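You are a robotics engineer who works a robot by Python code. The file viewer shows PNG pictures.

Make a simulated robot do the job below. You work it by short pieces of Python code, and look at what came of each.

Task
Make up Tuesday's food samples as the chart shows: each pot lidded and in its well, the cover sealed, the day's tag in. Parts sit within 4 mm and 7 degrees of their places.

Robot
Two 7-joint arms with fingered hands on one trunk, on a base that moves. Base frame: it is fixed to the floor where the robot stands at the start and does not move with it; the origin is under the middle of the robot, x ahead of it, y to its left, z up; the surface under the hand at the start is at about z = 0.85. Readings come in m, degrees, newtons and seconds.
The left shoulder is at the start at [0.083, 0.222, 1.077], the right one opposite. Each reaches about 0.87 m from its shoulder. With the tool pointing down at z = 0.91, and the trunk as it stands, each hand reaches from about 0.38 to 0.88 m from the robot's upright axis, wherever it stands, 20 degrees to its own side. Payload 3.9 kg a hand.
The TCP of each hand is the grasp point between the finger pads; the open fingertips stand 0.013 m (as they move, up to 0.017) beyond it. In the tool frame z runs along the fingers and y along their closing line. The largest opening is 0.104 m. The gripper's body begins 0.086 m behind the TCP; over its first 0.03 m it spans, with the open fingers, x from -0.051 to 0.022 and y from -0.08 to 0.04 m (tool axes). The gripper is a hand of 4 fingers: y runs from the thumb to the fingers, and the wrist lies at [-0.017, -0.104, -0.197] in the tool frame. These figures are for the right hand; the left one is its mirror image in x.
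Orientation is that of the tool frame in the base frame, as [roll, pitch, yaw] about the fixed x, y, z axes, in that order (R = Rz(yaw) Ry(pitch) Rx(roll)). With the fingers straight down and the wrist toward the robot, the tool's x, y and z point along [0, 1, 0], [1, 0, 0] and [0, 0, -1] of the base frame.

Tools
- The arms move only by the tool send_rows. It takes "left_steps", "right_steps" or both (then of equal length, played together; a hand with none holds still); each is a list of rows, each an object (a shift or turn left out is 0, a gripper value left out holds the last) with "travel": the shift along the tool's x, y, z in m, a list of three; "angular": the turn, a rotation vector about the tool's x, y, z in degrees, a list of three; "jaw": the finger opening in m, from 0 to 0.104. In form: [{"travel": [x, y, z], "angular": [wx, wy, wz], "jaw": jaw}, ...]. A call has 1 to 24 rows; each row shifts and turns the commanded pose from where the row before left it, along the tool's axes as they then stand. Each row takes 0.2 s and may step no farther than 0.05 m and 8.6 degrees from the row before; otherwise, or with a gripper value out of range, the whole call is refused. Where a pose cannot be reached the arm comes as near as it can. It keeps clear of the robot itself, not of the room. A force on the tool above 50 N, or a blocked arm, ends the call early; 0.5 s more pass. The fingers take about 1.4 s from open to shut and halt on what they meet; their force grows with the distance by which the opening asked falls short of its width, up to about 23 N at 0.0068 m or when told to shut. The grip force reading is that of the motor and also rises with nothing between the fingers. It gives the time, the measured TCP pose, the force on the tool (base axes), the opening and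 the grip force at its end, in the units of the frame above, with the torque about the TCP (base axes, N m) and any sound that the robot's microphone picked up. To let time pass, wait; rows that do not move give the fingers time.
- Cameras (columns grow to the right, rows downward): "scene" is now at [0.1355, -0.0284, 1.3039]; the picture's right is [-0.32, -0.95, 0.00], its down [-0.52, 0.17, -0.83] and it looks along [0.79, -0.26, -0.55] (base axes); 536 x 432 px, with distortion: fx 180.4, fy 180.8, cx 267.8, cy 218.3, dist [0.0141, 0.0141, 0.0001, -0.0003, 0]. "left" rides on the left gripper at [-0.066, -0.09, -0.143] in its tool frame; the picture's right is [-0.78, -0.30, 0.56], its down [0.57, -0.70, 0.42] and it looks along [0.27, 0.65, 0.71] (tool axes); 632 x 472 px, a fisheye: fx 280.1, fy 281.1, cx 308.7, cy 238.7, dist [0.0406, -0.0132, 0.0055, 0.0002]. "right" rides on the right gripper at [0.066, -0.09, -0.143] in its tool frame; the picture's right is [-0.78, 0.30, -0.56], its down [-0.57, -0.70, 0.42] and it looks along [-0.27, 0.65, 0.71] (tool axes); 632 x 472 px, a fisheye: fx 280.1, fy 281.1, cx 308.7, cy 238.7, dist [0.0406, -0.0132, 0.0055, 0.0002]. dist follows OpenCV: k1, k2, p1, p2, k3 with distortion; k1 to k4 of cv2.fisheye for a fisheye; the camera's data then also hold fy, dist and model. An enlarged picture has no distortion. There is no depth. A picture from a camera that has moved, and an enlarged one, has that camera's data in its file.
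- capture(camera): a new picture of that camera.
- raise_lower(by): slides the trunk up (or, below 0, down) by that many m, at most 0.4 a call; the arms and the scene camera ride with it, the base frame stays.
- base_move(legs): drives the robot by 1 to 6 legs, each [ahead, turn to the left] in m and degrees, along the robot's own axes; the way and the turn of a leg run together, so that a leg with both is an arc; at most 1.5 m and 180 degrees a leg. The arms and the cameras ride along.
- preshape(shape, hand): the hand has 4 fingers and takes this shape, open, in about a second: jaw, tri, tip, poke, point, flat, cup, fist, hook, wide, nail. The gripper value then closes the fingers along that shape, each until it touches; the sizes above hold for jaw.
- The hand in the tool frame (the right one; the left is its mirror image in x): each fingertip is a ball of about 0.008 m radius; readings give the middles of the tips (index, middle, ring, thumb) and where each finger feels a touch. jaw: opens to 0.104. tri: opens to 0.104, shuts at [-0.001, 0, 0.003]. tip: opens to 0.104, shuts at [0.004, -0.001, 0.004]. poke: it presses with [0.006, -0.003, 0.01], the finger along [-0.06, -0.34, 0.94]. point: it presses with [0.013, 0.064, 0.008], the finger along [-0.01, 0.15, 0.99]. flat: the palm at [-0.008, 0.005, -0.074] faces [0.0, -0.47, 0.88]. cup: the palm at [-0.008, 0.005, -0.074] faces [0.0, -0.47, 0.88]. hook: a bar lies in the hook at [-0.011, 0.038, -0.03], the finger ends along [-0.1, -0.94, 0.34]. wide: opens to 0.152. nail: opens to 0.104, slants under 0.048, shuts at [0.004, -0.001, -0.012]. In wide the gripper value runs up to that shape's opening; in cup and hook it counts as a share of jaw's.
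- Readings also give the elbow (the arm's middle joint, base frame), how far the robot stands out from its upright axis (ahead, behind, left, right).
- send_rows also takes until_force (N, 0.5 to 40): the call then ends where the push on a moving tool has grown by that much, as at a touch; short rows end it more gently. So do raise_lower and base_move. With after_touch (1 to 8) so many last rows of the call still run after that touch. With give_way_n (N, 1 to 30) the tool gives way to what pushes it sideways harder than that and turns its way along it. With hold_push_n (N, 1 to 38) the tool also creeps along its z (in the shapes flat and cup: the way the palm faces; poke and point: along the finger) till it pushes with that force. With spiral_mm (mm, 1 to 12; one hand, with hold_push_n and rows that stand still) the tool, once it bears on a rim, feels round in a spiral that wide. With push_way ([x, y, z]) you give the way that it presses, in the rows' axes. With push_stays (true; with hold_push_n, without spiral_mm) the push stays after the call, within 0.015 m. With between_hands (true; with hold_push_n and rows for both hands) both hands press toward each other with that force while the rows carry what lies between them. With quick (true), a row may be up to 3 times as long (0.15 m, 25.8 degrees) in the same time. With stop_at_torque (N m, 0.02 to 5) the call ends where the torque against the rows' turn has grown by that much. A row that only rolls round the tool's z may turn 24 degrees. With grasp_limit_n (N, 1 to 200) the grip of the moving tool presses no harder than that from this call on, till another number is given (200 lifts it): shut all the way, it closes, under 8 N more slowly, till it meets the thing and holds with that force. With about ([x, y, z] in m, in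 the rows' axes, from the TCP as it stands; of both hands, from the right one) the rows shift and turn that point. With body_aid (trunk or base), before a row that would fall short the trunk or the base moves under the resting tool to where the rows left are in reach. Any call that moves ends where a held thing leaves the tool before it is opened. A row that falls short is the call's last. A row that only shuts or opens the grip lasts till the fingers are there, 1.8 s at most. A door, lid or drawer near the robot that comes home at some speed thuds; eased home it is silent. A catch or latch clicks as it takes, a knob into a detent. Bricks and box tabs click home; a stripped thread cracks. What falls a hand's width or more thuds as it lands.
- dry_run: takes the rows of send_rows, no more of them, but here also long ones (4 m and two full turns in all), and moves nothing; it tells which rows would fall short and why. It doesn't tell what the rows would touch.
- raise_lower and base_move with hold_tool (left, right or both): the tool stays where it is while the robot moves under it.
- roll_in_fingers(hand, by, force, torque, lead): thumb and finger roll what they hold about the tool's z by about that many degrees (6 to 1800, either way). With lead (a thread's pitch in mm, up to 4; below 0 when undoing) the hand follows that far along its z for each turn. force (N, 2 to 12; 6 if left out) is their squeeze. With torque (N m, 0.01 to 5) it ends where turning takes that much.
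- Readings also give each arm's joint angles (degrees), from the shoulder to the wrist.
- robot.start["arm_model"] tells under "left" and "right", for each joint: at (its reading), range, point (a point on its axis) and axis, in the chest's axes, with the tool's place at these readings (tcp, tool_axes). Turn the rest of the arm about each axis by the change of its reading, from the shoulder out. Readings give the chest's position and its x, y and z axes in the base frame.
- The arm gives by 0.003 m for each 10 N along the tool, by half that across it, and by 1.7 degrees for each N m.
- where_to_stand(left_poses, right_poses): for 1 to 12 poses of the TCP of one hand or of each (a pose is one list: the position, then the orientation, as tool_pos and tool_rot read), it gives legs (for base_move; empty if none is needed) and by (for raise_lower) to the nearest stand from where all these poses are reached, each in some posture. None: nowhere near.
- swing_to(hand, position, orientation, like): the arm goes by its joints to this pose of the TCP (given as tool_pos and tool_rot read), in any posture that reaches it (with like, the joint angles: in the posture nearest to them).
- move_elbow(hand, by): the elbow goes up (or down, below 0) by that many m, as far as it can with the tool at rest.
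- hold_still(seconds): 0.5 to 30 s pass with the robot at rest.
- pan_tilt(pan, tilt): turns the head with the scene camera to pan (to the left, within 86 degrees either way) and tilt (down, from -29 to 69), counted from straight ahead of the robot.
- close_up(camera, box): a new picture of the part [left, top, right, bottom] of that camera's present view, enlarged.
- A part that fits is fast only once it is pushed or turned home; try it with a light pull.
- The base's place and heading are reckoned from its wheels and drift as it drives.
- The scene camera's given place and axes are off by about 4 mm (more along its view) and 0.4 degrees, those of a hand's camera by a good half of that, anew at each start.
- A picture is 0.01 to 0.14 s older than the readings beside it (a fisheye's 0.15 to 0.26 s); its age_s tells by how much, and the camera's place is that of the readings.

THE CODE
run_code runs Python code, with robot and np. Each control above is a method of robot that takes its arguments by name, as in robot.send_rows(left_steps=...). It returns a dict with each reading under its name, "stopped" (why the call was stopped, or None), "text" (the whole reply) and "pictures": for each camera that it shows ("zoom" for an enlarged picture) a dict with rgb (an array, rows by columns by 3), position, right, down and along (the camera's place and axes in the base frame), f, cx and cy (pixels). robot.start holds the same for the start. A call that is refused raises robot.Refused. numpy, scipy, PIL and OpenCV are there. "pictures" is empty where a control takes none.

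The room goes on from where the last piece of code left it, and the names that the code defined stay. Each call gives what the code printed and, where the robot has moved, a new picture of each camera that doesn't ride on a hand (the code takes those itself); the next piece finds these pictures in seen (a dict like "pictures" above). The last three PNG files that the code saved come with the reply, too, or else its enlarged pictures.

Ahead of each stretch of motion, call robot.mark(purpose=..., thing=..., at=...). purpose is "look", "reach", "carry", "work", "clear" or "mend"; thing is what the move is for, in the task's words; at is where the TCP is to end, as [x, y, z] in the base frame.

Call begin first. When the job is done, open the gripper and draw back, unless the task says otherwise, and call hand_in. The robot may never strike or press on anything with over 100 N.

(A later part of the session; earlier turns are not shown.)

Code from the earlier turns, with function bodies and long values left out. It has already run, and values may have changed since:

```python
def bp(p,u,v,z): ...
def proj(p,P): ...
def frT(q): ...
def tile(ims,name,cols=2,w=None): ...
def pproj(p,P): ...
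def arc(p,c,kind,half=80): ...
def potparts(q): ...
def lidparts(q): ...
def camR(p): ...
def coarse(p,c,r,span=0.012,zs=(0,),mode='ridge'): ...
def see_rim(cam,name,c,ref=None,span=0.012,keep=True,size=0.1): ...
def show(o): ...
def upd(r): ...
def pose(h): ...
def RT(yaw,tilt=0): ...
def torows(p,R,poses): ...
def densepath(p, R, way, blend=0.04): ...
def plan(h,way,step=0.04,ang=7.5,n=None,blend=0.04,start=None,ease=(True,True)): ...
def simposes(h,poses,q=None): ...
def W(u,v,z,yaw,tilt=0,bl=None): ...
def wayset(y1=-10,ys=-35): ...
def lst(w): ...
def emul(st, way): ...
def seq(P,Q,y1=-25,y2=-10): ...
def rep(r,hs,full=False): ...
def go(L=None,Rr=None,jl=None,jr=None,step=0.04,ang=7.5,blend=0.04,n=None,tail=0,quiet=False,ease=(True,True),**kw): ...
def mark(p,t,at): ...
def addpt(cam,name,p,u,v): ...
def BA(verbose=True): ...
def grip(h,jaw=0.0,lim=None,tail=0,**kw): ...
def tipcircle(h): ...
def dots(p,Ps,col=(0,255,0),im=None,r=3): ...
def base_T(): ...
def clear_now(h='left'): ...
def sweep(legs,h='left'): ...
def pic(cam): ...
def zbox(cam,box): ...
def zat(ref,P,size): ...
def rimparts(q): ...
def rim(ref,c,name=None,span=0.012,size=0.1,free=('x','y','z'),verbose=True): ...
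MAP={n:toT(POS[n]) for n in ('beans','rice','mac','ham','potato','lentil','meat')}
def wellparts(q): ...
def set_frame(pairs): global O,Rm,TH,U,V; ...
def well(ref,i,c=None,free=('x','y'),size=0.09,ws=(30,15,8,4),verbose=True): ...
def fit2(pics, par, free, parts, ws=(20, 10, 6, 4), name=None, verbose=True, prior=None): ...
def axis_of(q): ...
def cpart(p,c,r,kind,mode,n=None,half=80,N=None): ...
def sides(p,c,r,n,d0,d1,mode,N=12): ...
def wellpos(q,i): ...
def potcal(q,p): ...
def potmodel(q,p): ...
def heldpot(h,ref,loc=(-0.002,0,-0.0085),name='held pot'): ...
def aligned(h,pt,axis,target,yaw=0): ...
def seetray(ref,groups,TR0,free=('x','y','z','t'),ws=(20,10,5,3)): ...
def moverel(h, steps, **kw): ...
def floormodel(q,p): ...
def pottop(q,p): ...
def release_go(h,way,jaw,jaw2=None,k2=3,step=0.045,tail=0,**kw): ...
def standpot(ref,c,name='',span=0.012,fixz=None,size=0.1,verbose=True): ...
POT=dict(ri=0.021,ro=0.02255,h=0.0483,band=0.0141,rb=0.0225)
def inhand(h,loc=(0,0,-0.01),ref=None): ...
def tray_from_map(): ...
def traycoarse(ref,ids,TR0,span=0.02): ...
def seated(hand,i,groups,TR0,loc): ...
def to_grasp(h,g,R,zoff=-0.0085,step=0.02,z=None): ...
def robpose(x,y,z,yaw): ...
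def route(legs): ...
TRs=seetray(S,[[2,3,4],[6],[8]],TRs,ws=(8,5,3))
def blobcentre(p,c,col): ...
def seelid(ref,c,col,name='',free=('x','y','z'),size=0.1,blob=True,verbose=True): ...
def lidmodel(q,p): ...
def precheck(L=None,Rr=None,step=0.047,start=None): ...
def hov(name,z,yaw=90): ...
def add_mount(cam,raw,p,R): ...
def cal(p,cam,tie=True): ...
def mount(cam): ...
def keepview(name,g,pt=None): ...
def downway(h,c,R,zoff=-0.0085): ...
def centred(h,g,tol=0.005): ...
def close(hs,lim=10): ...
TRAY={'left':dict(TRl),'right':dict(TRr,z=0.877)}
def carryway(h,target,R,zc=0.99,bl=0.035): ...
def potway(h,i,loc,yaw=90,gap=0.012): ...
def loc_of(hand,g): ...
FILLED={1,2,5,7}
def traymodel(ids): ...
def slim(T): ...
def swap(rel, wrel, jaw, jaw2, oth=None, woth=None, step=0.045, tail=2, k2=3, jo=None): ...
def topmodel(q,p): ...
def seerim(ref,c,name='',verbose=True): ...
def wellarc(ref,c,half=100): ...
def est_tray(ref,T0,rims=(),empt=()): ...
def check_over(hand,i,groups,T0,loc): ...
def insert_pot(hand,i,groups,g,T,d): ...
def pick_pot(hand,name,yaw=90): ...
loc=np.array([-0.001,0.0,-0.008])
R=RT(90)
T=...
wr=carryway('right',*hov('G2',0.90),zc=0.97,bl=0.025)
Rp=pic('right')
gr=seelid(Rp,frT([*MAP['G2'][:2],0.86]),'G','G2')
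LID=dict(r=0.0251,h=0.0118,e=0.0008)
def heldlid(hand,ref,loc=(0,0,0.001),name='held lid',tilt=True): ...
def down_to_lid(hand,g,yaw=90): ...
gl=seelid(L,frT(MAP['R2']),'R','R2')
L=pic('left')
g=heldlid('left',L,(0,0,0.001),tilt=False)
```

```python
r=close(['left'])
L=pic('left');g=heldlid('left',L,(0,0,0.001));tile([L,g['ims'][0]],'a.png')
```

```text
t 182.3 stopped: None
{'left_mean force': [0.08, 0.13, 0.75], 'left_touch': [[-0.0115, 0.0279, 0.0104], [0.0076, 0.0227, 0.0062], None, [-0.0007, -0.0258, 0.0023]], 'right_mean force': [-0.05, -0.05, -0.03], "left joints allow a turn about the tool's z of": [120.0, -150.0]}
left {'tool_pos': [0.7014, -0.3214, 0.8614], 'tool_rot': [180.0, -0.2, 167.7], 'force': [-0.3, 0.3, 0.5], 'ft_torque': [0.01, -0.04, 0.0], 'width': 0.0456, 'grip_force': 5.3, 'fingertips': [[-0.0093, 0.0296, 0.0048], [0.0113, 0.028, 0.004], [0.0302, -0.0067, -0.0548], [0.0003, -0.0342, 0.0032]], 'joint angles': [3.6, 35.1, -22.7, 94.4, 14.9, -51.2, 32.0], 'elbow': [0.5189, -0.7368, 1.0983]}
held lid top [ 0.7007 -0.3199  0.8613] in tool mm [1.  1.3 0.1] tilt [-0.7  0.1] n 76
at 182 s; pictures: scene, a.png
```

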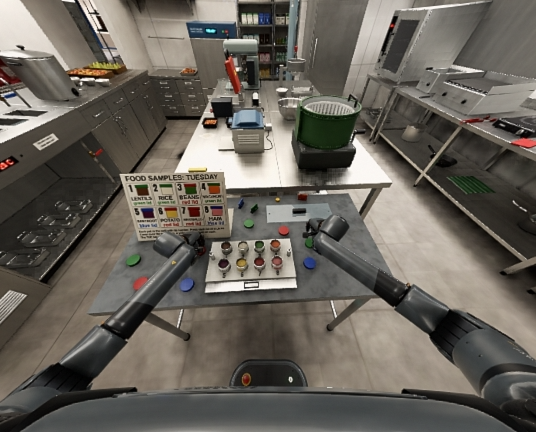

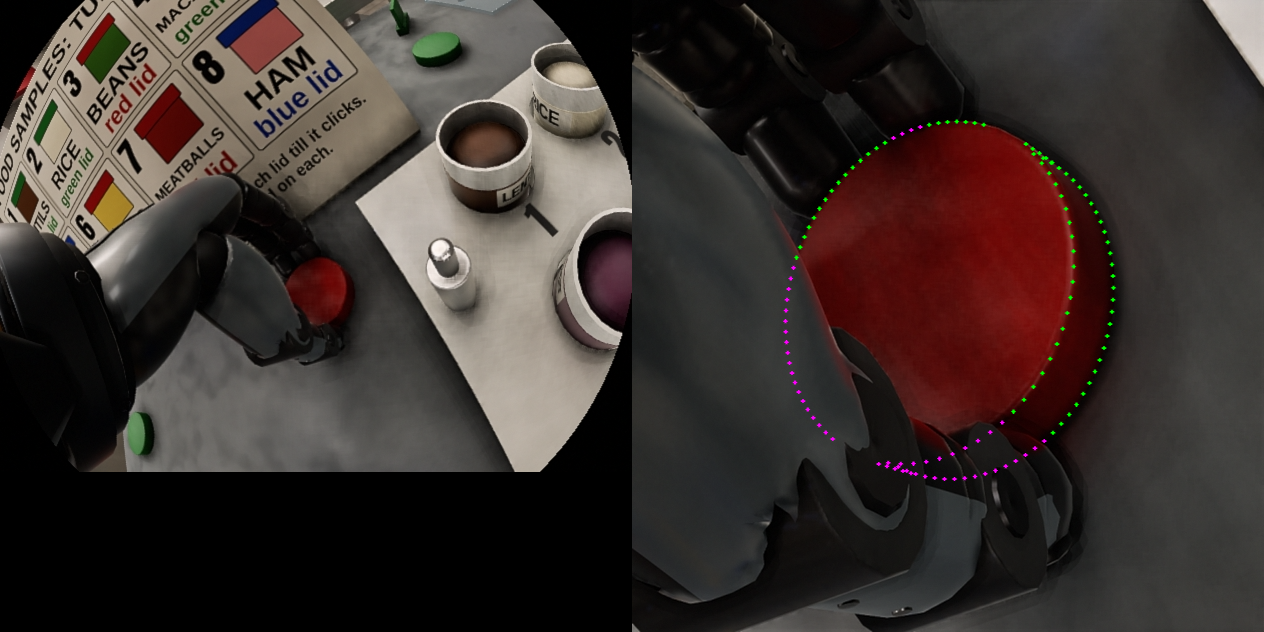

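```python
S=pic('scene');Ts=dict(TRs);ims=[];RS={}
for i in range(1,9):
    c=wellpos(Ts,i)+[0,0,0.03];g=seerim(S,c,verbose=False);g=fit2([g['p']],dict(g,z=0.9065,x=bp(g['p'],*pproj(g['p'],g['c'])[0],0.9065)[0],y=bp(g['p'],*pproj(g['p'],g['c'])[0],0.9065)[1]),['x','y'],topmodel,ws=(4,3),verbose=False);RS[i]=g['c'];ims.append(g['ims'][0])
m=np.mean([RS[i]-wellpos(Ts,i) for i in RS],0);PLAY={i:np.r_[(RS[i]-wellpos(Ts,i)-m)[:2],0] for i in RS}
print(m,{i:np.round(PLAY[i][:2]*1000,1).tolist() for i in PLAY});tile(ims,'b.png',4,1400)
LIDDED=set()
def rimpos(T,i): return wellpos(T,i)+PLAY[i]+[0,0,0.030]
def est_rims(ref,T0,ids):
    ds=[]
    for i in ids:
        if i in LIDDED:
            g=seelid(ref,rimpos(T0,i)+[0,0,LIDUP],'',blob=False,size=0.075,verbose=False);c=g['c']-[0,0,LIDUP];ok=g['n']>70
        else: g=seerim(ref,rimpos(T0,i),verbose=False);c=g['c'];ok=g['n']>75
        print(' pot',i,np.round((c-rimpos(T0,i))*1000,1),g['n'],'' if ok else 'unused')
        if ok: ds.append(c-rimpos(T0,i))
    d=np.mean(ds,0);T=slim(T0);T['x']+=d[0];T['y']+=d[1];T['z']+=d[2];return T
LIDUP=0.002
def check_lid(hand,i,ids,T0,loc):
    ref=pic(hand);g=heldlid(hand,ref,loc);T=est_rims(ref,T0,ids);c=rimpos(T,i);z=zat(ref,c,0.075)
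    def m(q,p):
        c=np.array([q['x'],q['y'],q['z']]);return [cpart(p,c-[0,0,POT['band']],POT['ro'],'near','out_dark',None,75,40)]+([cpart(p,c,POT['ri'],'near','out_light',None,60,40)] if g['bot'][2]-c[2]>0.009 else [])
    a=fit2([z],dict(x=c[0],y=c[1],z=c[2]),['x','y'],m,ws=(10,5,3),verbose=False);e=a['c']-c;print(' own edge says',np.round(e*1000,1),a['n'])
    if a['n']>28 and np.linalg.norm(e)<0.002: c=c+0.6*e
    d=c-g['bot'];print('rim - lid mouth mm',np.round(d*1000,1))
    tile([g['ims'][0],a['ims'][0]],'a.png');return g,T,d
def lidway(h,i,loc,yaw=90,gap=0.014,zc=0.965):
    R=RT(yaw);t=np.r_[rimpos(TRAY[h],i)[:2],0.9065+gap+0.012]-R@np.array(loc);return carryway(h,t,R,zc=zc,bl=0.03)
loc=np.array([0.001,0.001,0.0005]);wl=lidway('left',3,loc)
mark('carry','red lid on the beans pot',np.r_[rimpos(TRAY['left'],3)[:2],0.91])
if precheck(wl):
    r=go(wl,step=0.045,tail=2)
    g,T,d=check_lid('left',3,(4,7,8),TRAY['left'],loc)
```

```text
[-0.0003  0.0009  0.0296] {1: [-0.3, 2.2], 2: [1.3, -0.2], 3: [1.6, -0.7], 4: [-0.1, 0.8], 5: [-1.2, -0.4], 6: [-0.9, -0.5], 7: [-0.5, -0.6], 8: [-0.0, -0.6]}
check: 11 rows; every row is in reach ; arms apart 0.050 chart 0.014
t 185.2 stopped: None
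{'left_mean force': [0.32, 0.04, -0.04], 'left_touch': [[-0.0085, 0.0236, 0.0031], [0.0094, 0.0229, 0.0038], None, [-0.0013, -0.0249, 0.0034]], 'right_mean force': [-0.2, -0.48, 0.2], "left joints allow a turn about the tool's z of": [170.0, -60.0]}
left {'tool_pos': [0.9611, -0.3884, 0.9353], 'tool_rot': [-180.0, 0.1, 167.9], 'force': [-0.6, -0.7, 0.4], 'ft_torque': [0.04, -0.03, 0.02], 'width': 0.0422, 'grip_force': 9.8, 'fingertips': [[-0.0098, 0.0296, 0.0048], [0.0113, 0.028, 0.004], [0.0301, -0.0052, -0.064], [0.0005, -0.0312, 0.0028]], 'joint angles': [19.7, 15.5, -44.1, 96.1, -4.7, -75.5, 54.8], 'elbow': [0.6431, -0.6868, 1.0787]}
 rows 13 left off mm [-1.6  0.8  2.3] deg [-0.02 -0.1   0.07]
held lid top [ 0.9614 -0.3878  0.9363] in tool mm [-0.2  0.6 -1. ] tilt [-0.3  1.4] n 68
 pot 4 [-1.6 -1.4 -0.3] 129 
 pot 7 [-2.1 -1.4 -0.4] 135 
 pot 8 [-1.9 -1.5 -0.5] 135 
 own edge says [0.  0.1 0. ] 71
rim - lid mouth mm [ -1.3  -1.3 -17.9]
at 185 s; pictures: scene, b.png, a.png
```

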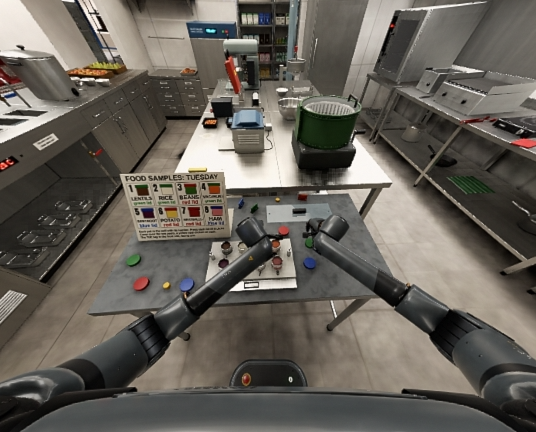

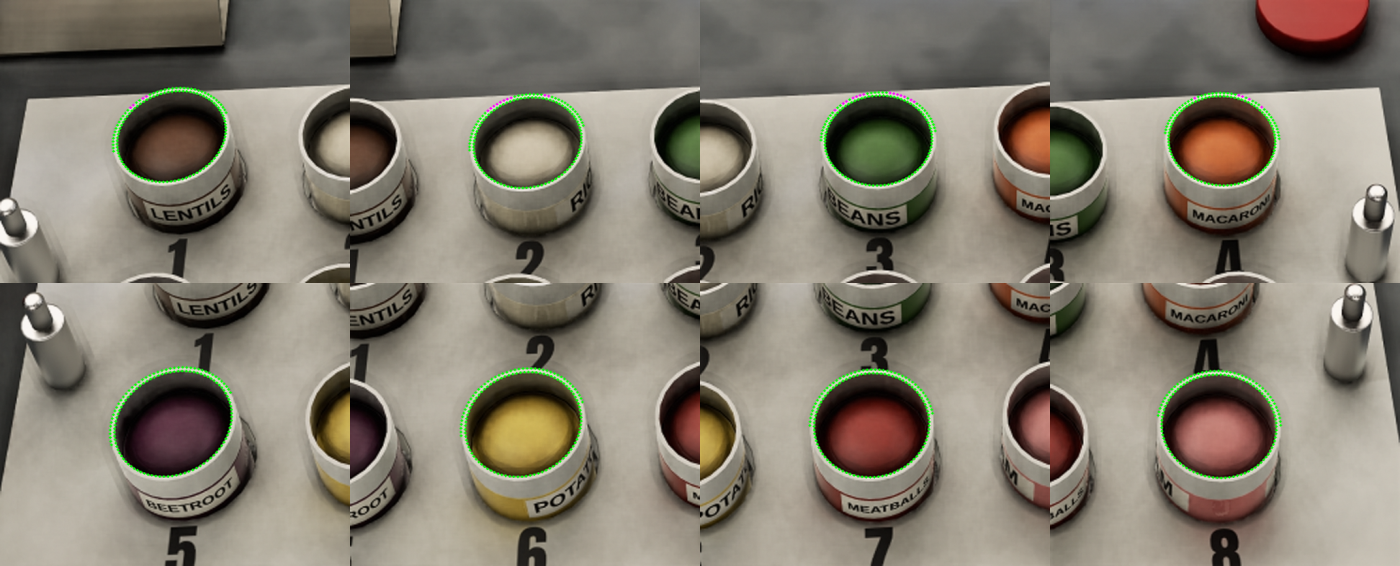

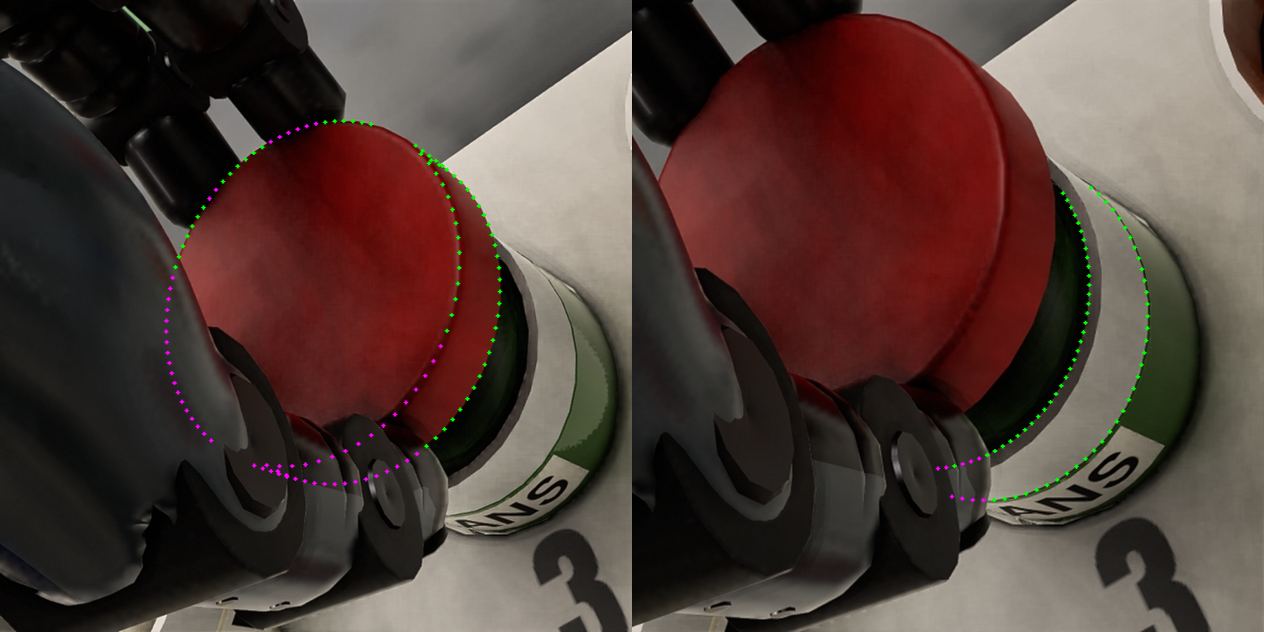

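```python
tp=aligned('left',g['bot'],np.array([g['a']*0.5,g['b']*0.5,1]),g['bot']+d+[0.0002,-0.0004,0.004])
r=go([tp],step=0.007,tail=2,quiet=True)
g,T,d=check_lid('left',3,(4,7,8),T,loc_of('left',g))
```

```text
rows 6 left off mm [0.3 0.4 0.3] deg [-0.07  0.04 -0.1 ]
held lid top [ 0.9598 -0.3879  0.9308] in tool mm [ 0.9  1.8 -9.1] tilt [-4.9 11.4] n 30
 pot 4 [-0.5  1.3 -0.8] 134 
 pot 7 [-1.1  1.4 -1.3] 135 
 pot 8 [-0.8  1.2 -1. ] 135 
 own edge says [0.1 0.2 0. ] 33
rim - lid mouth mm [ -1.5   2.2 -13.7]
at 186 s; pictures: scene, a.png
```

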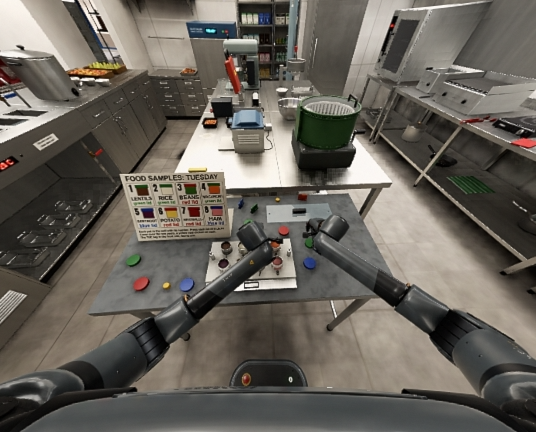

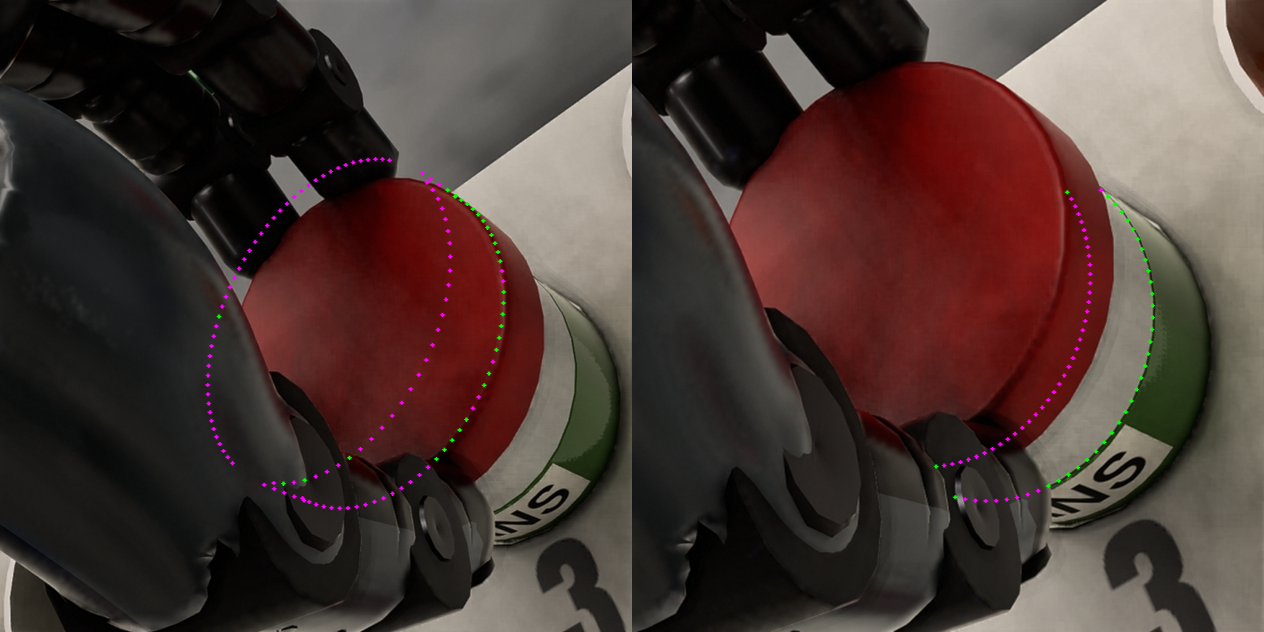

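```python
g,T,d=check_lid('left',3,(4,7,8),T,(0,0.0008,-0.0005))
```

```text
held lid top [ 0.9606 -0.3893  0.9227] in tool mm [-0.2  0.6 -1. ] tilt [-0.1  0.8] n 68
 pot 4 [ 0.3 -0.   0.2] 135 
 pot 7 [-0.3  0.1 -0.2] 135 
 pot 8 [-0.  -0.1 -0. ] 135 
 own edge says [0.1 0.2 0. ] 31
rim - lid mouth mm [-1.3  1.4 -5.3]
at 186 s; pictures: a.png
```

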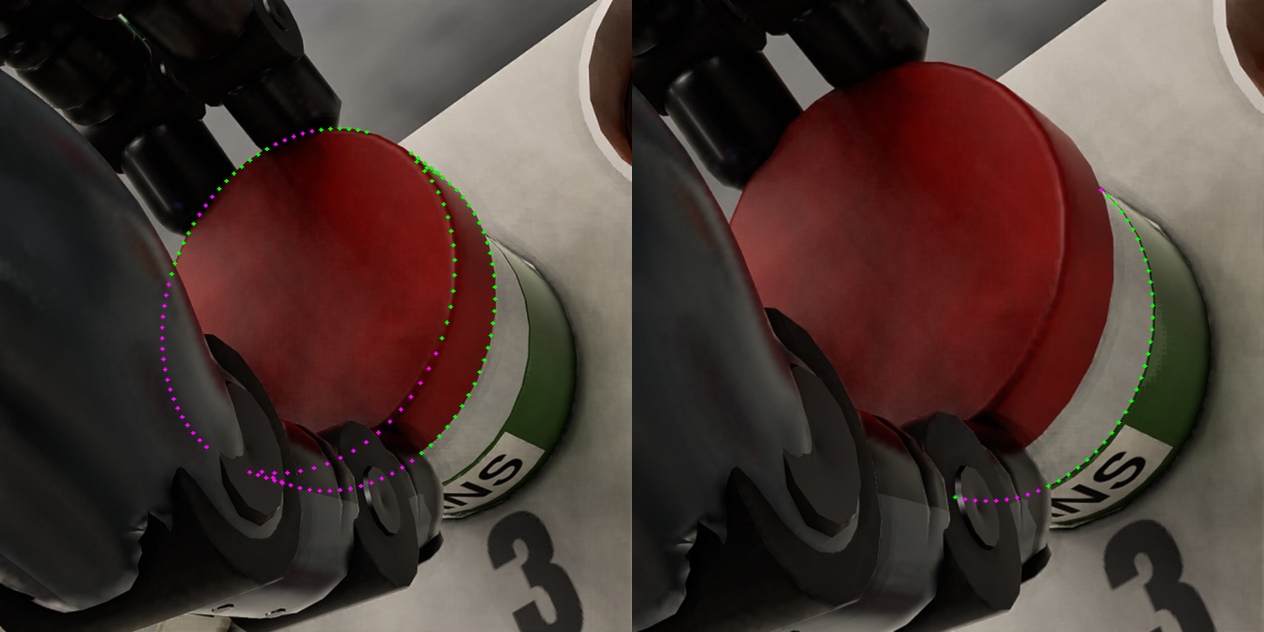

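```python
r=moverel('left',[[-0.0009,0.0009,-0.002]]+[[0,0,-0.003]]*6,until_force=4)
print([l for l in r['text'].split('\n') if 'sound' in l or 'click' in l or 'heard' in l])
g,T,d=check_lid('left',3,(4,7,8),T,(0,0.0008,-0.001))
```

```text
t 187.7 stopped: stopped in row 4 (left hand): the force on the tool changed by as much as was asked; the commanded pose now lies on the row's line, as far along as the tool got
{'left_touch': [[-0.0086, 0.0242, 0.0033], [0.0094, 0.0229, 0.004], None, [-0.0009, -0.0253, 0.0021]], "left joints allow a turn about the tool's z of": [160.0, -60.0], 'stopped in row 4 (left hand)': "the force on the tool changed by as much as was asked; the commanded pose now lies on the row's line, as far along as the tool got"}
left {'tool_pos': [0.9589, -0.3877, 0.9189], 'tool_rot': [179.5, -0.2, 167.8], 'force': [-0.2, 0.1, -0.5], 'ft_torque': [-0.02, -0.03, 0.0], 'width': 0.0419, 'grip_force': 10.0, 'fingertips': [[-0.0098, 0.0296, 0.0048], [0.0113, 0.028, 0.004], [0.0301, -0.0052, -0.064], [0.0013, -0.0302, 0.0037]], 'joint angles': [18.8, 15.3, -45.1, 94.1, -6.5, -73.1, 55.8], 'elbow': [0.6415, -0.6933, 1.079]}
 moved mm [-1.4  2.1 -2.8]
[]
held lid top [ 0.9593 -0.387   0.9216] in tool mm [-0.2  0.8 -2.7] tilt [0.  4.3] n 65
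 pot 4 [-0.4  0.1  1.4] 134 
 pot 7 [-0.9  0.3  0.9] 135 
 pot 8 [-0.7  0.1  1.1] 135 
 own edge says [0.1 0.2 0. ] 31
rim - lid mouth mm [-0.6  0.1 -3.1]
at 188 s; pictures: scene, a.png
```

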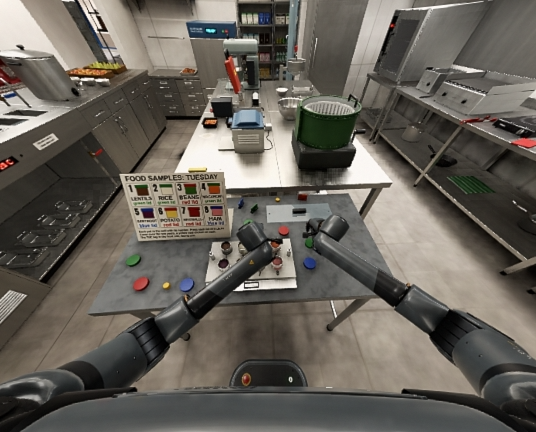

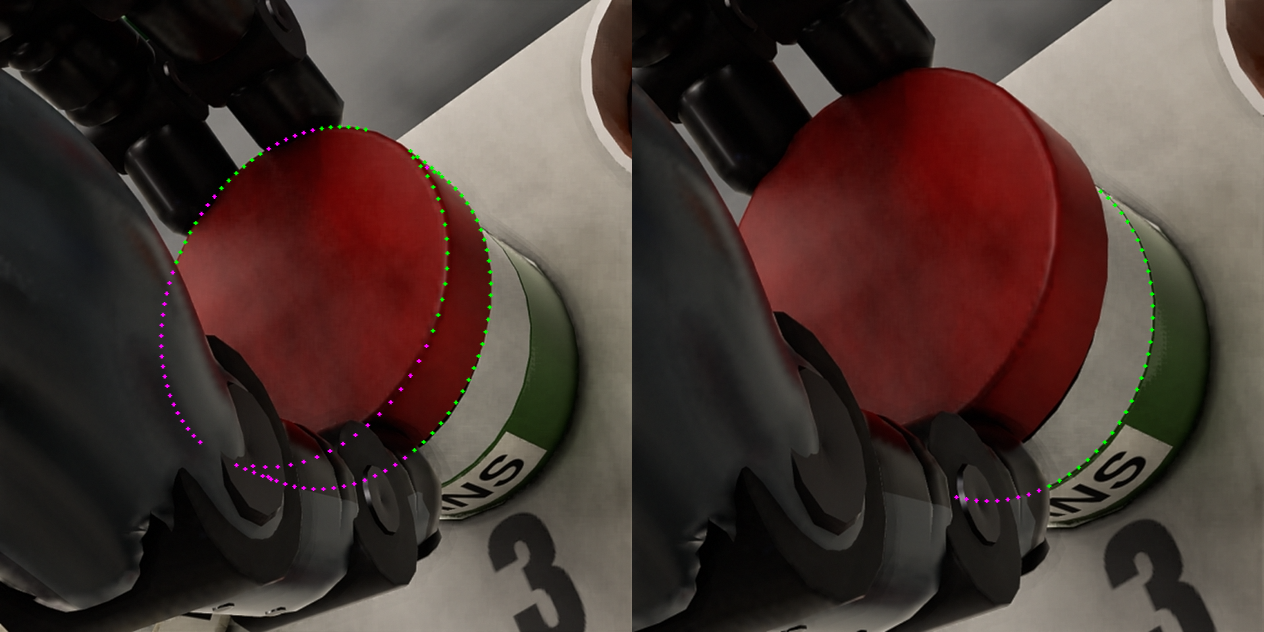

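```python
Rp=pic('right');S=pic('scene');c=g['c']-[0,0,0.012]
print(proj(Rp,c))
zr=zat(Rp,c,0.075);zs_=zat(S,c,0.1)
tile([Rp,zr,zs_],'a.png',3)
```

```text
[[ -6.0459 101.6894]]
at 188 s; pictures: a.png
```

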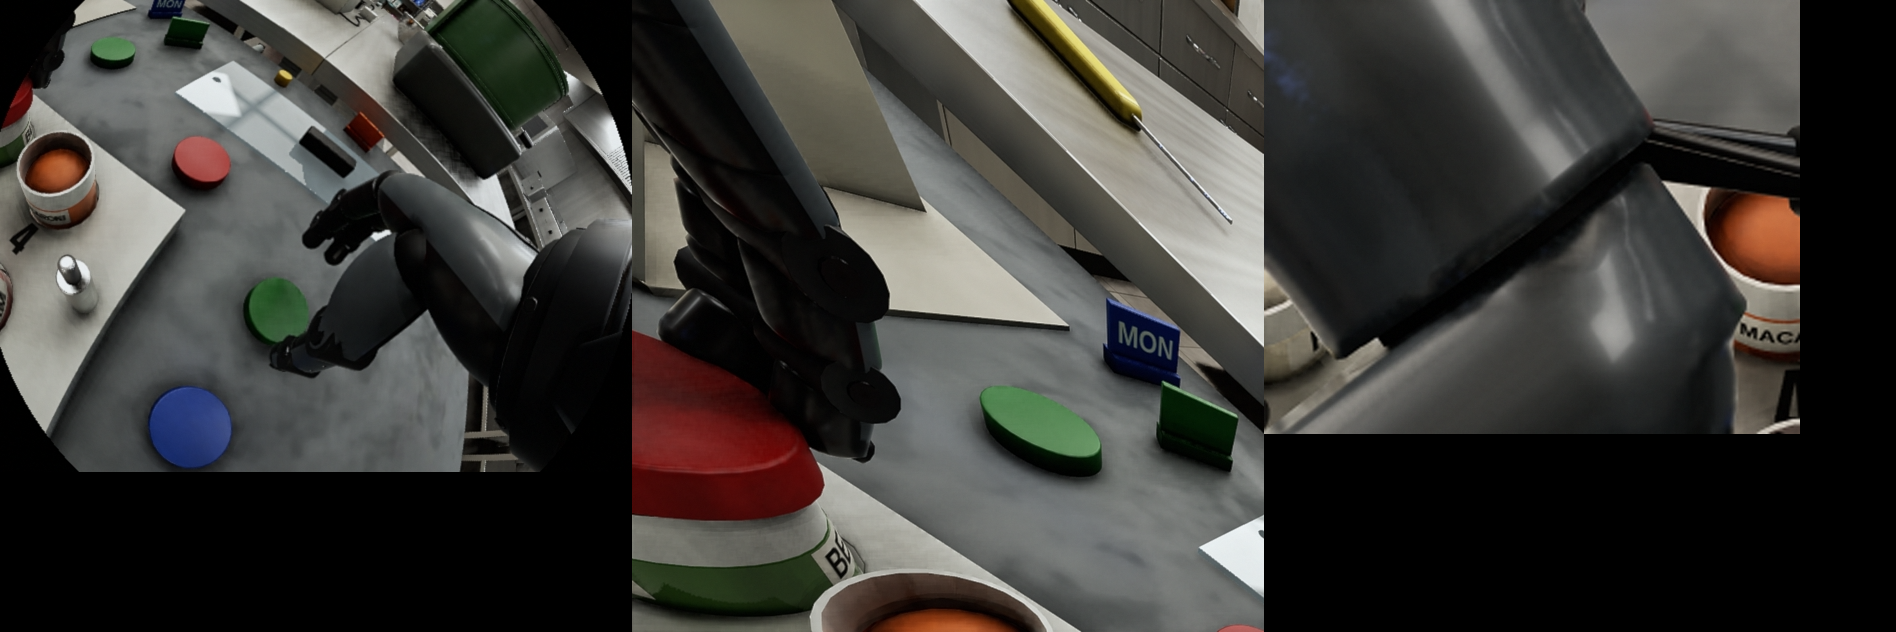

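```python
L=pic('left')
a4=seerim(L,rimpos(T,4),'4 by left');b4=seerim(Rp,rimpos(T,4),'4 by right')
zr2=dict(zr);zr2['position']=zr['position']+a4['c']-b4['c'];zr2.pop('_g',None)
c3=rimpos(T,3)
def bandm(q,p):
    c=np.array([q['x'],q['y'],q['z']]);return [cpart(p,c-[0,0,POT['band']],POT['ro'],'near','out_dark',None,80,50)]+sides(p,c,POT['ro'],np.array([0,0,1.]),0.004,0.025,'edge')
b3=fit2([zr2],dict(x=c3[0],y=c3[1],z=c3[2]),['x','y'],bandm,ws=(12,6,3));print('pot 3 by right minus by left',(b3['c']-c3)*1000)
j=fit2([g['p'],zr2],dict(g),['x','y','z','a','b','r','h'],lidmodel,ws=(15,10,6,4,3))
print('rim - mouth',(c3-(j['c']-j['h']*axis_of(j)))*1000,np.degrees([j['a'],j['b']]),pose('left')[1].T@(j['c']-pose('left')[0]))
tile(j['ims']+b3['ims'],'a.png',3)
```

```text
4 by left [ 1.0259 -0.3999  0.907 ] 134
4 by right [ 1.0276 -0.4011  0.9079] 105
 {'x': 0.9586, 'y': -0.3878, 'inl': 0.907, 'n': 39.0}
pot 3 by right minus by left [-0.0379  0.127   0.    ]
 {'x': 0.9586, 'y': -0.385, 'z': 0.9188, 'a': 0.0057, 'b': 0.063, 'r': 0.0254, 'h': 0.0122, 'inl': 0.9407, 'n': 127.0}
rim - mouth [ 0.083  -2.2434  0.0613] [0.3269 3.6078] [0.0009 0.0026 0.0001]
at 188 s; pictures: a.png
```

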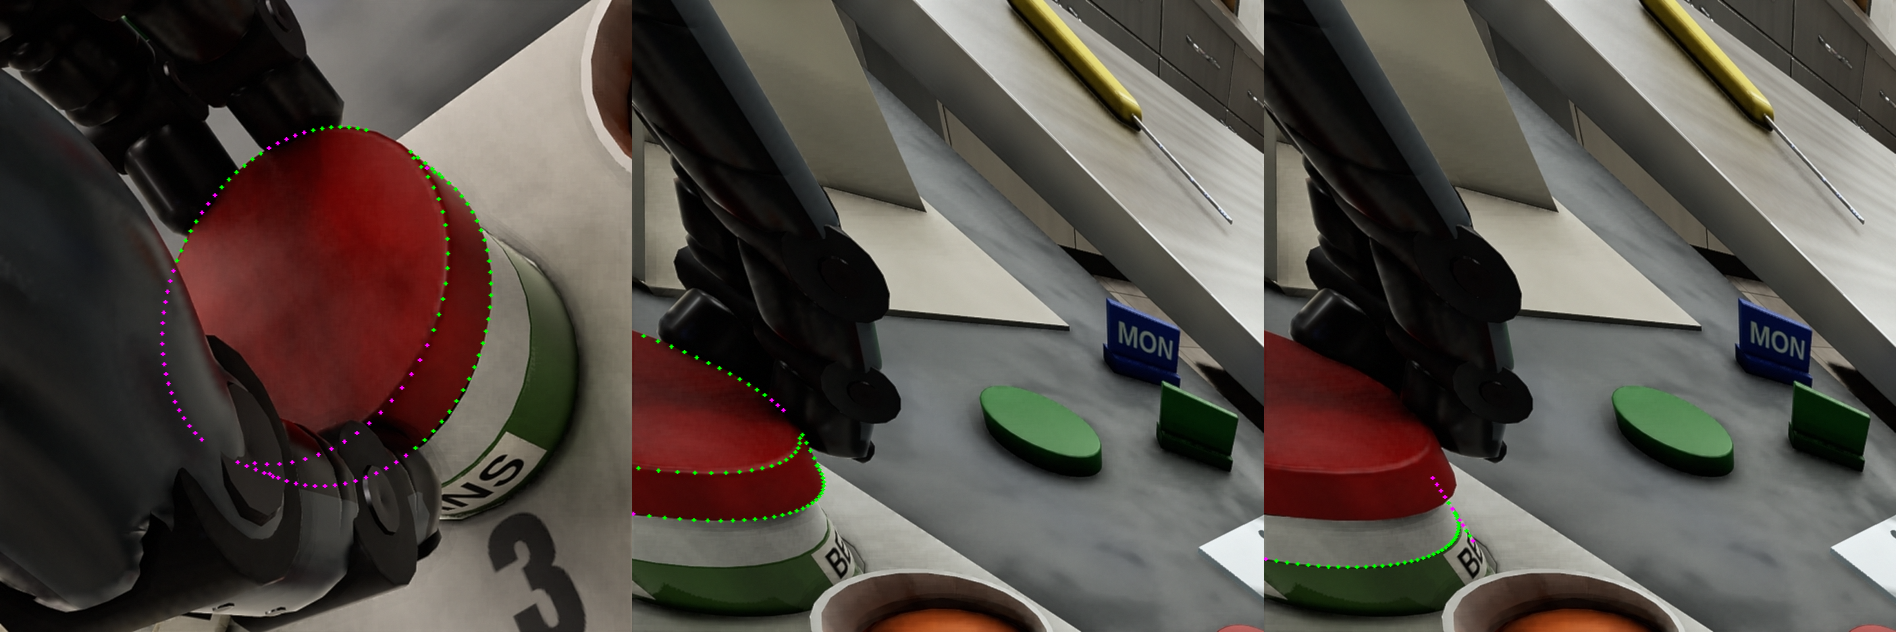

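```python
LID=dict(r=0.0254,h=0.0122,e=0.0008)
mouth=j['c']-j['h']*axis_of(j);tp=aligned('left',mouth,axis_of(j),np.r_[c3[:2]+[0,0.0002],mouth[2]+0.001])
ps=[tp]+[(tp[0]-[0,0,0.002*k],tp[1]) for k in range(0,7)]
r=upd(robot.send_rows(left_steps=torows(*pose('left'),ps),until_force=4));rep(r,['left'])
g,T,d=check_lid('left',3,(4,7,8),T,(0.0009,0.0026,0.0))
```

```text
t 189.9 stopped: stopped in row 8 (left hand): the force on the tool changed by as much as was asked; the commanded pose now lies on the row's line, as far along as the tool got
{'left_touch': [[-0.0091, 0.0233, 0.0044], [0.0092, 0.0237, 0.0039], None, [-0.0005, -0.0248, 0.0025]], "left joints allow a turn about the tool's z of": [230.0, -50.0], 'heard': 'snap', 'stopped in row 8 (left hand)': "the force on the tool changed by as much as was asked; the commanded pose now lies on the row's line, as far along as the tool got"}
left {'tool_pos': [0.9594, -0.391, 0.9106], 'tool_rot': [175.9, -0.6, 167.9], 'force': [-0.8, 1.2, 0.3], 'ft_torque': [0.02, 0.01, 0.01], 'width': 0.0418, 'grip_force': 9.6, 'fingertips': [[-0.0098, 0.0296, 0.0048], [0.0113, 0.028, 0.004], [0.0301, -0.0052, -0.064], [0.0013, -0.0302, 0.0037]], 'joint angles': [16.7, 15.8, -46.8, 93.9, -11.8, -69.6, 58.7], 'elbow': [0.6374, -0.7045, 1.0762]}
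held lid top [ 0.9595 -0.3897  0.9132] in tool mm [ 0.2  1.5 -2.5] tilt [0.5 2.7] n 63
 pot 4 [ 0.7 -0.  -0.1] 134 
 pot 7 [ 0.1  0.1 -0.1] 132 
 pot 8 [ 0.4 -0.1 -0.1] 135 
 own edge says [0.1 0.1 0. ] 21
rim - lid mouth mm [-0.4  2.3  5.5]
at 190 s; pictures: scene, a.png
```

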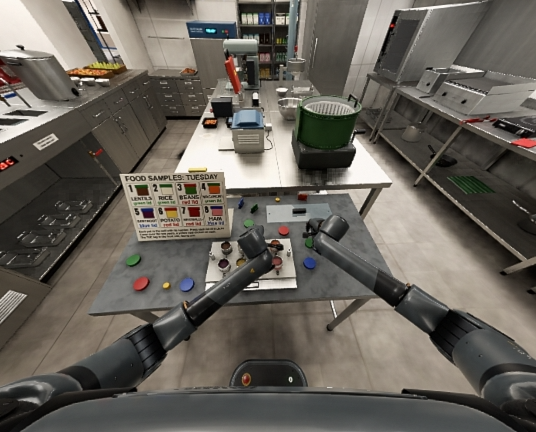

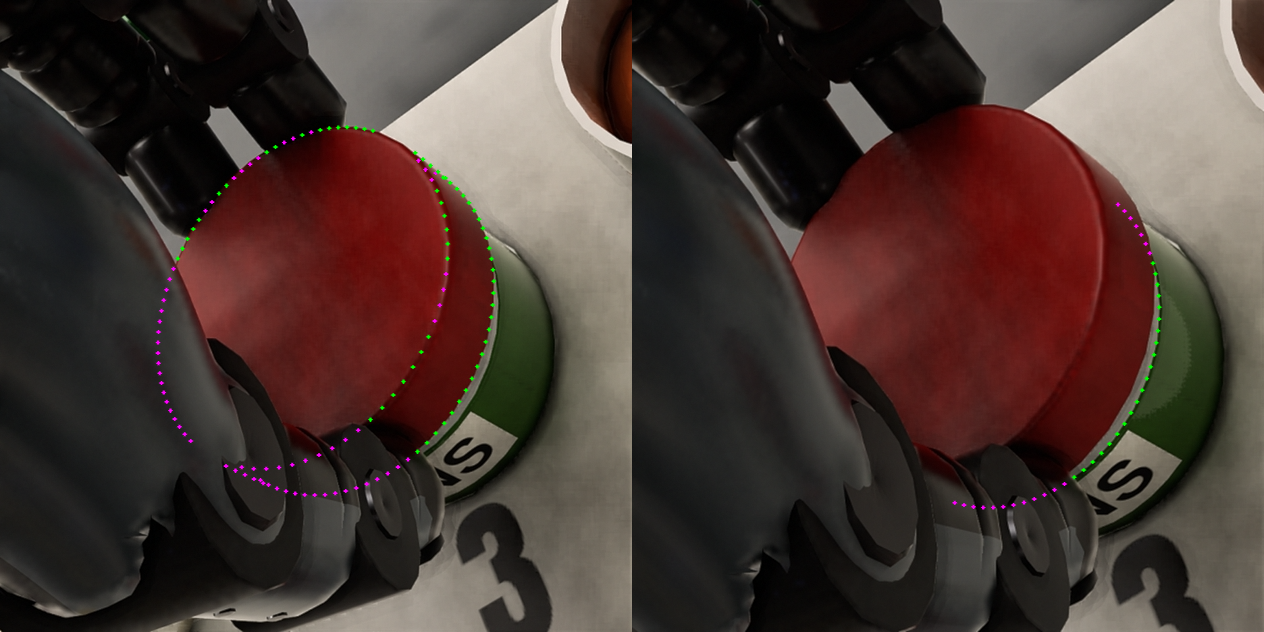

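```python
L=pic('left');Rp=pic('right');c3=rimpos(T,3)
a4=seerim(L,rimpos(T,4),'4 by left');b4=seerim(Rp,rimpos(T,4),'4 by right')
zr2=zat(Rp,c3,0.075);zr2['position']=zr2['position']+a4['c']-b4['c']
j=fit2([g['p'],zr2],dict(g,x=c3[0],y=c3[1],z=c3[2]+0.003,a=0,b=0),['x','y','z','a','b'],lidmodel,ws=(25,15,10,6,4,3))
print('top over rim mm',(j['c']-c3)*1000,'tilt',np.degrees([j['a'],j['b']]),'in tool',pose('left')[1].T@(j['c']-pose('left')[0]))
j2=fit2([g['p']],j,['x','y','z','a','b'],lidmodel,ws=(4,3));print((j2['c']-c3)*1000)
tile(j['ims'],'a.png')
```

```text
4 by left [ 1.0262 -0.3998  0.9066] 133
4 by right [ 1.0274 -0.4011  0.908 ] 106
 {'x': 0.959, 'y': -0.3877, 'z': 0.9105, 'a': -0.0014, 'b': 0.0034, 'inl': 0.9357, 'n': 131.0}
top over rim mm [-0.0418  0.2341  3.9313] tilt [-0.081   0.1971] in tool [0.0011 0.0031 0.0003]
 {'x': 0.959, 'y': -0.388, 'z': 0.9108, 'a': -0.0109, 'b': 0.0068, 'inl': 0.92, 'n': 69.0}
[-0.0377  0.0172  4.1774]
at 190 s; pictures: a.png
```

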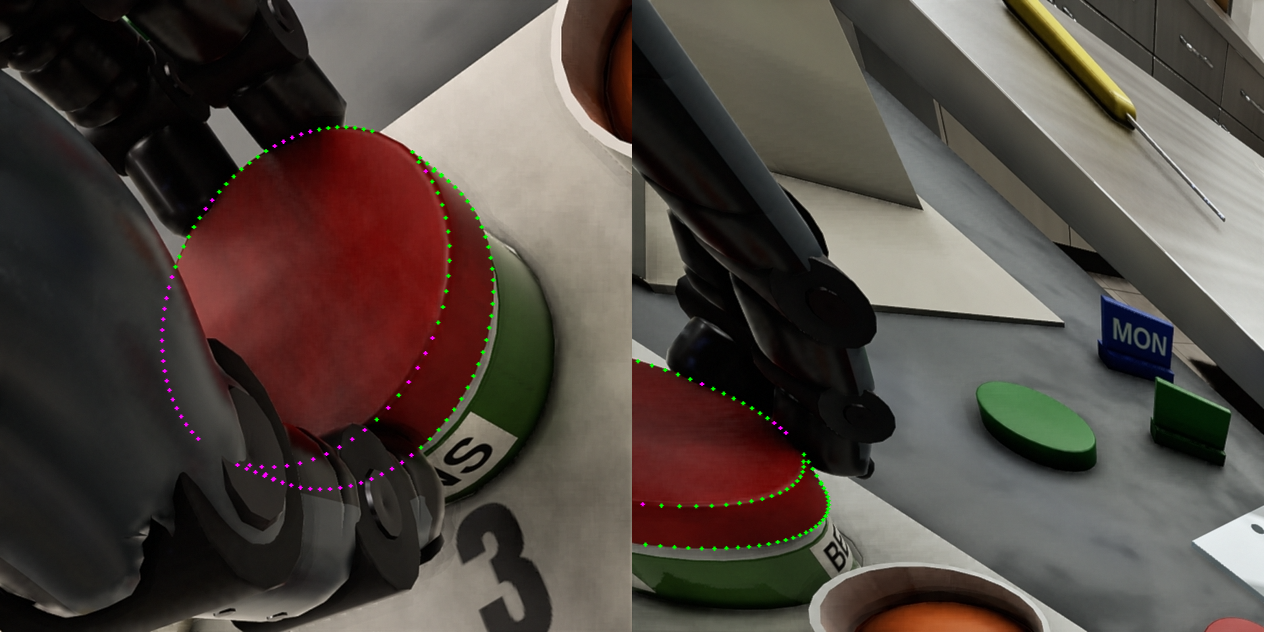

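```python
def lid_on(hand,i,T,ids,up=0.004):
    ref=pic(hand);T=est_rims(ref,T,ids);c=rimpos(T,i);z=zat(ref,c,0.085)
    j=fit2([z],dict(LID,x=c[0],y=c[1],z=c[2]+up,a=0,b=0),['z'],lidmodel,ws=(25,12,6),verbose=False)
    j=fit2([z],j,['x','y','z','a','b'],lidmodel,ws=(6,4,3),verbose=False);j['p']=z
    print('lid top over rim mm',np.round((j['c']-c)*1000,1),'tilt',np.round(np.degrees([j['a'],j['b']]),1),'n',j['n']);return j,T
mark('work','red lid on the beans pot',pose('left')[0]-[0,0,0.002])
r=moverel('left',[[0,0,-0.0015]]*5,until_force=10)
j,T=lid_on('left',3,T,(4,7,8));tile(j['ims'],'a.png',1)
```

```text
t 191.2 stopped: None
{'left_touch': [[-0.0095, 0.0242, 0.0033], [0.0091, 0.0232, 0.0035], None, [-0.0007, -0.0249, 0.0024]], "left joints allow a turn about the tool's z of": [190.0, -50.0]}
left {'tool_pos': [0.9577, -0.392, 0.9105], 'tool_rot': [175.5, -0.5, 167.8], 'force': [-1.5, 1.0, 8.1], 'ft_torque': [-0.06, 0.02, 0.0], 'width': 0.0426, 'grip_force': 9.6, 'fingertips': [[-0.0098, 0.0296, 0.0048], [0.0113, 0.028, 0.004], [0.03, -0.0038, -0.0638], [-0.0002, -0.0309, 0.0028]], 'joint angles': [16.6, 15.8, -46.8, 93.5, -12.1, -68.9, 58.9], 'elbow': [0.6374, -0.702, 1.0765]}
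 moved mm [-1.7 -1.  -0.1]
 pot 4 [-1.  -1.1  1.6] 134 
 pot 7 [-1.6 -0.9  1.2] 131 
 pot 8 [-1.4 -1.1  1.3] 135 
lid top over rim mm [ 0.2 -0.7  5.1] tilt [-0.3  0.7] n 72
at 191 s; pictures: scene, a.png
```

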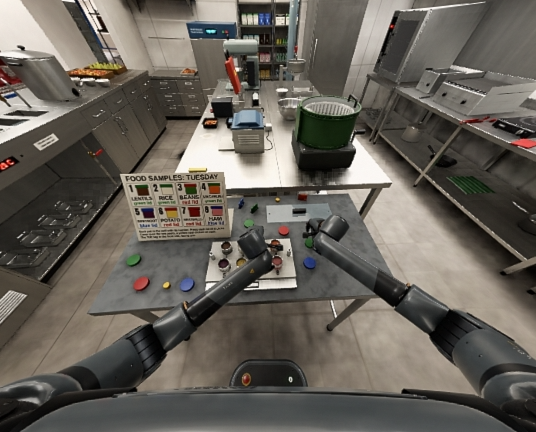

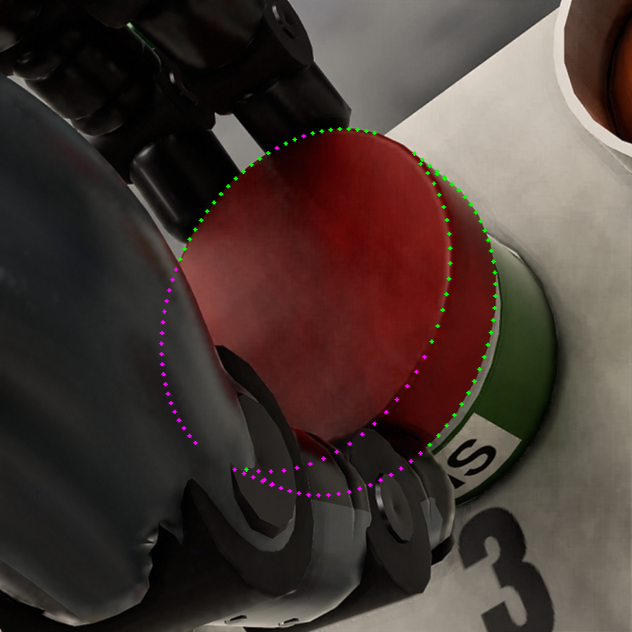

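```python
r=moverel('left',[[0,0,0.004],[0,0,0.004],[0,0,0.003],[0,0,0.002],[0,0,0],[0,0,0],[0,0,0]])
L=pic('left');z=zat(L,rimpos(T,3),0.085);tile([j['p'],z],'a.png')
```

```text
t 192.7 stopped: None
{'left_mean force': [0.31, 0.98, -1.09], 'left_touch': [[-0.0092, 0.0241, 0.0029], [0.0082, 0.0219, 0.0037], None, [-0.0003, -0.0247, 0.0016]], 'right_mean force': [-0.19, -0.02, 0.17], "left joints allow a turn about the tool's z of": [230.0, -50.0]}
left {'tool_pos': [0.9608, -0.3918, 0.9174], 'tool_rot': [175.8, -0.6, 168.0], 'force': [-0.1, 0.5, -1.0], 'ft_torque': [0.0, 0.02, 0.0], 'width': 0.0408, 'grip_force': 10.1, 'fingertips': [[-0.0098, 0.0296, 0.0048], [0.0115, 0.0274, 0.004], [0.03, -0.0038, -0.0638], [-0.0002, -0.0309, 0.0028]], 'joint angles': [16.7, 15.8, -46.4, 94.8, -11.6, -70.4, 58.1], 'elbow': [0.6334, -0.702, 1.072]}
 moved mm [3.1 0.2 6.9]
at 193 s; pictures: scene, a.png
```

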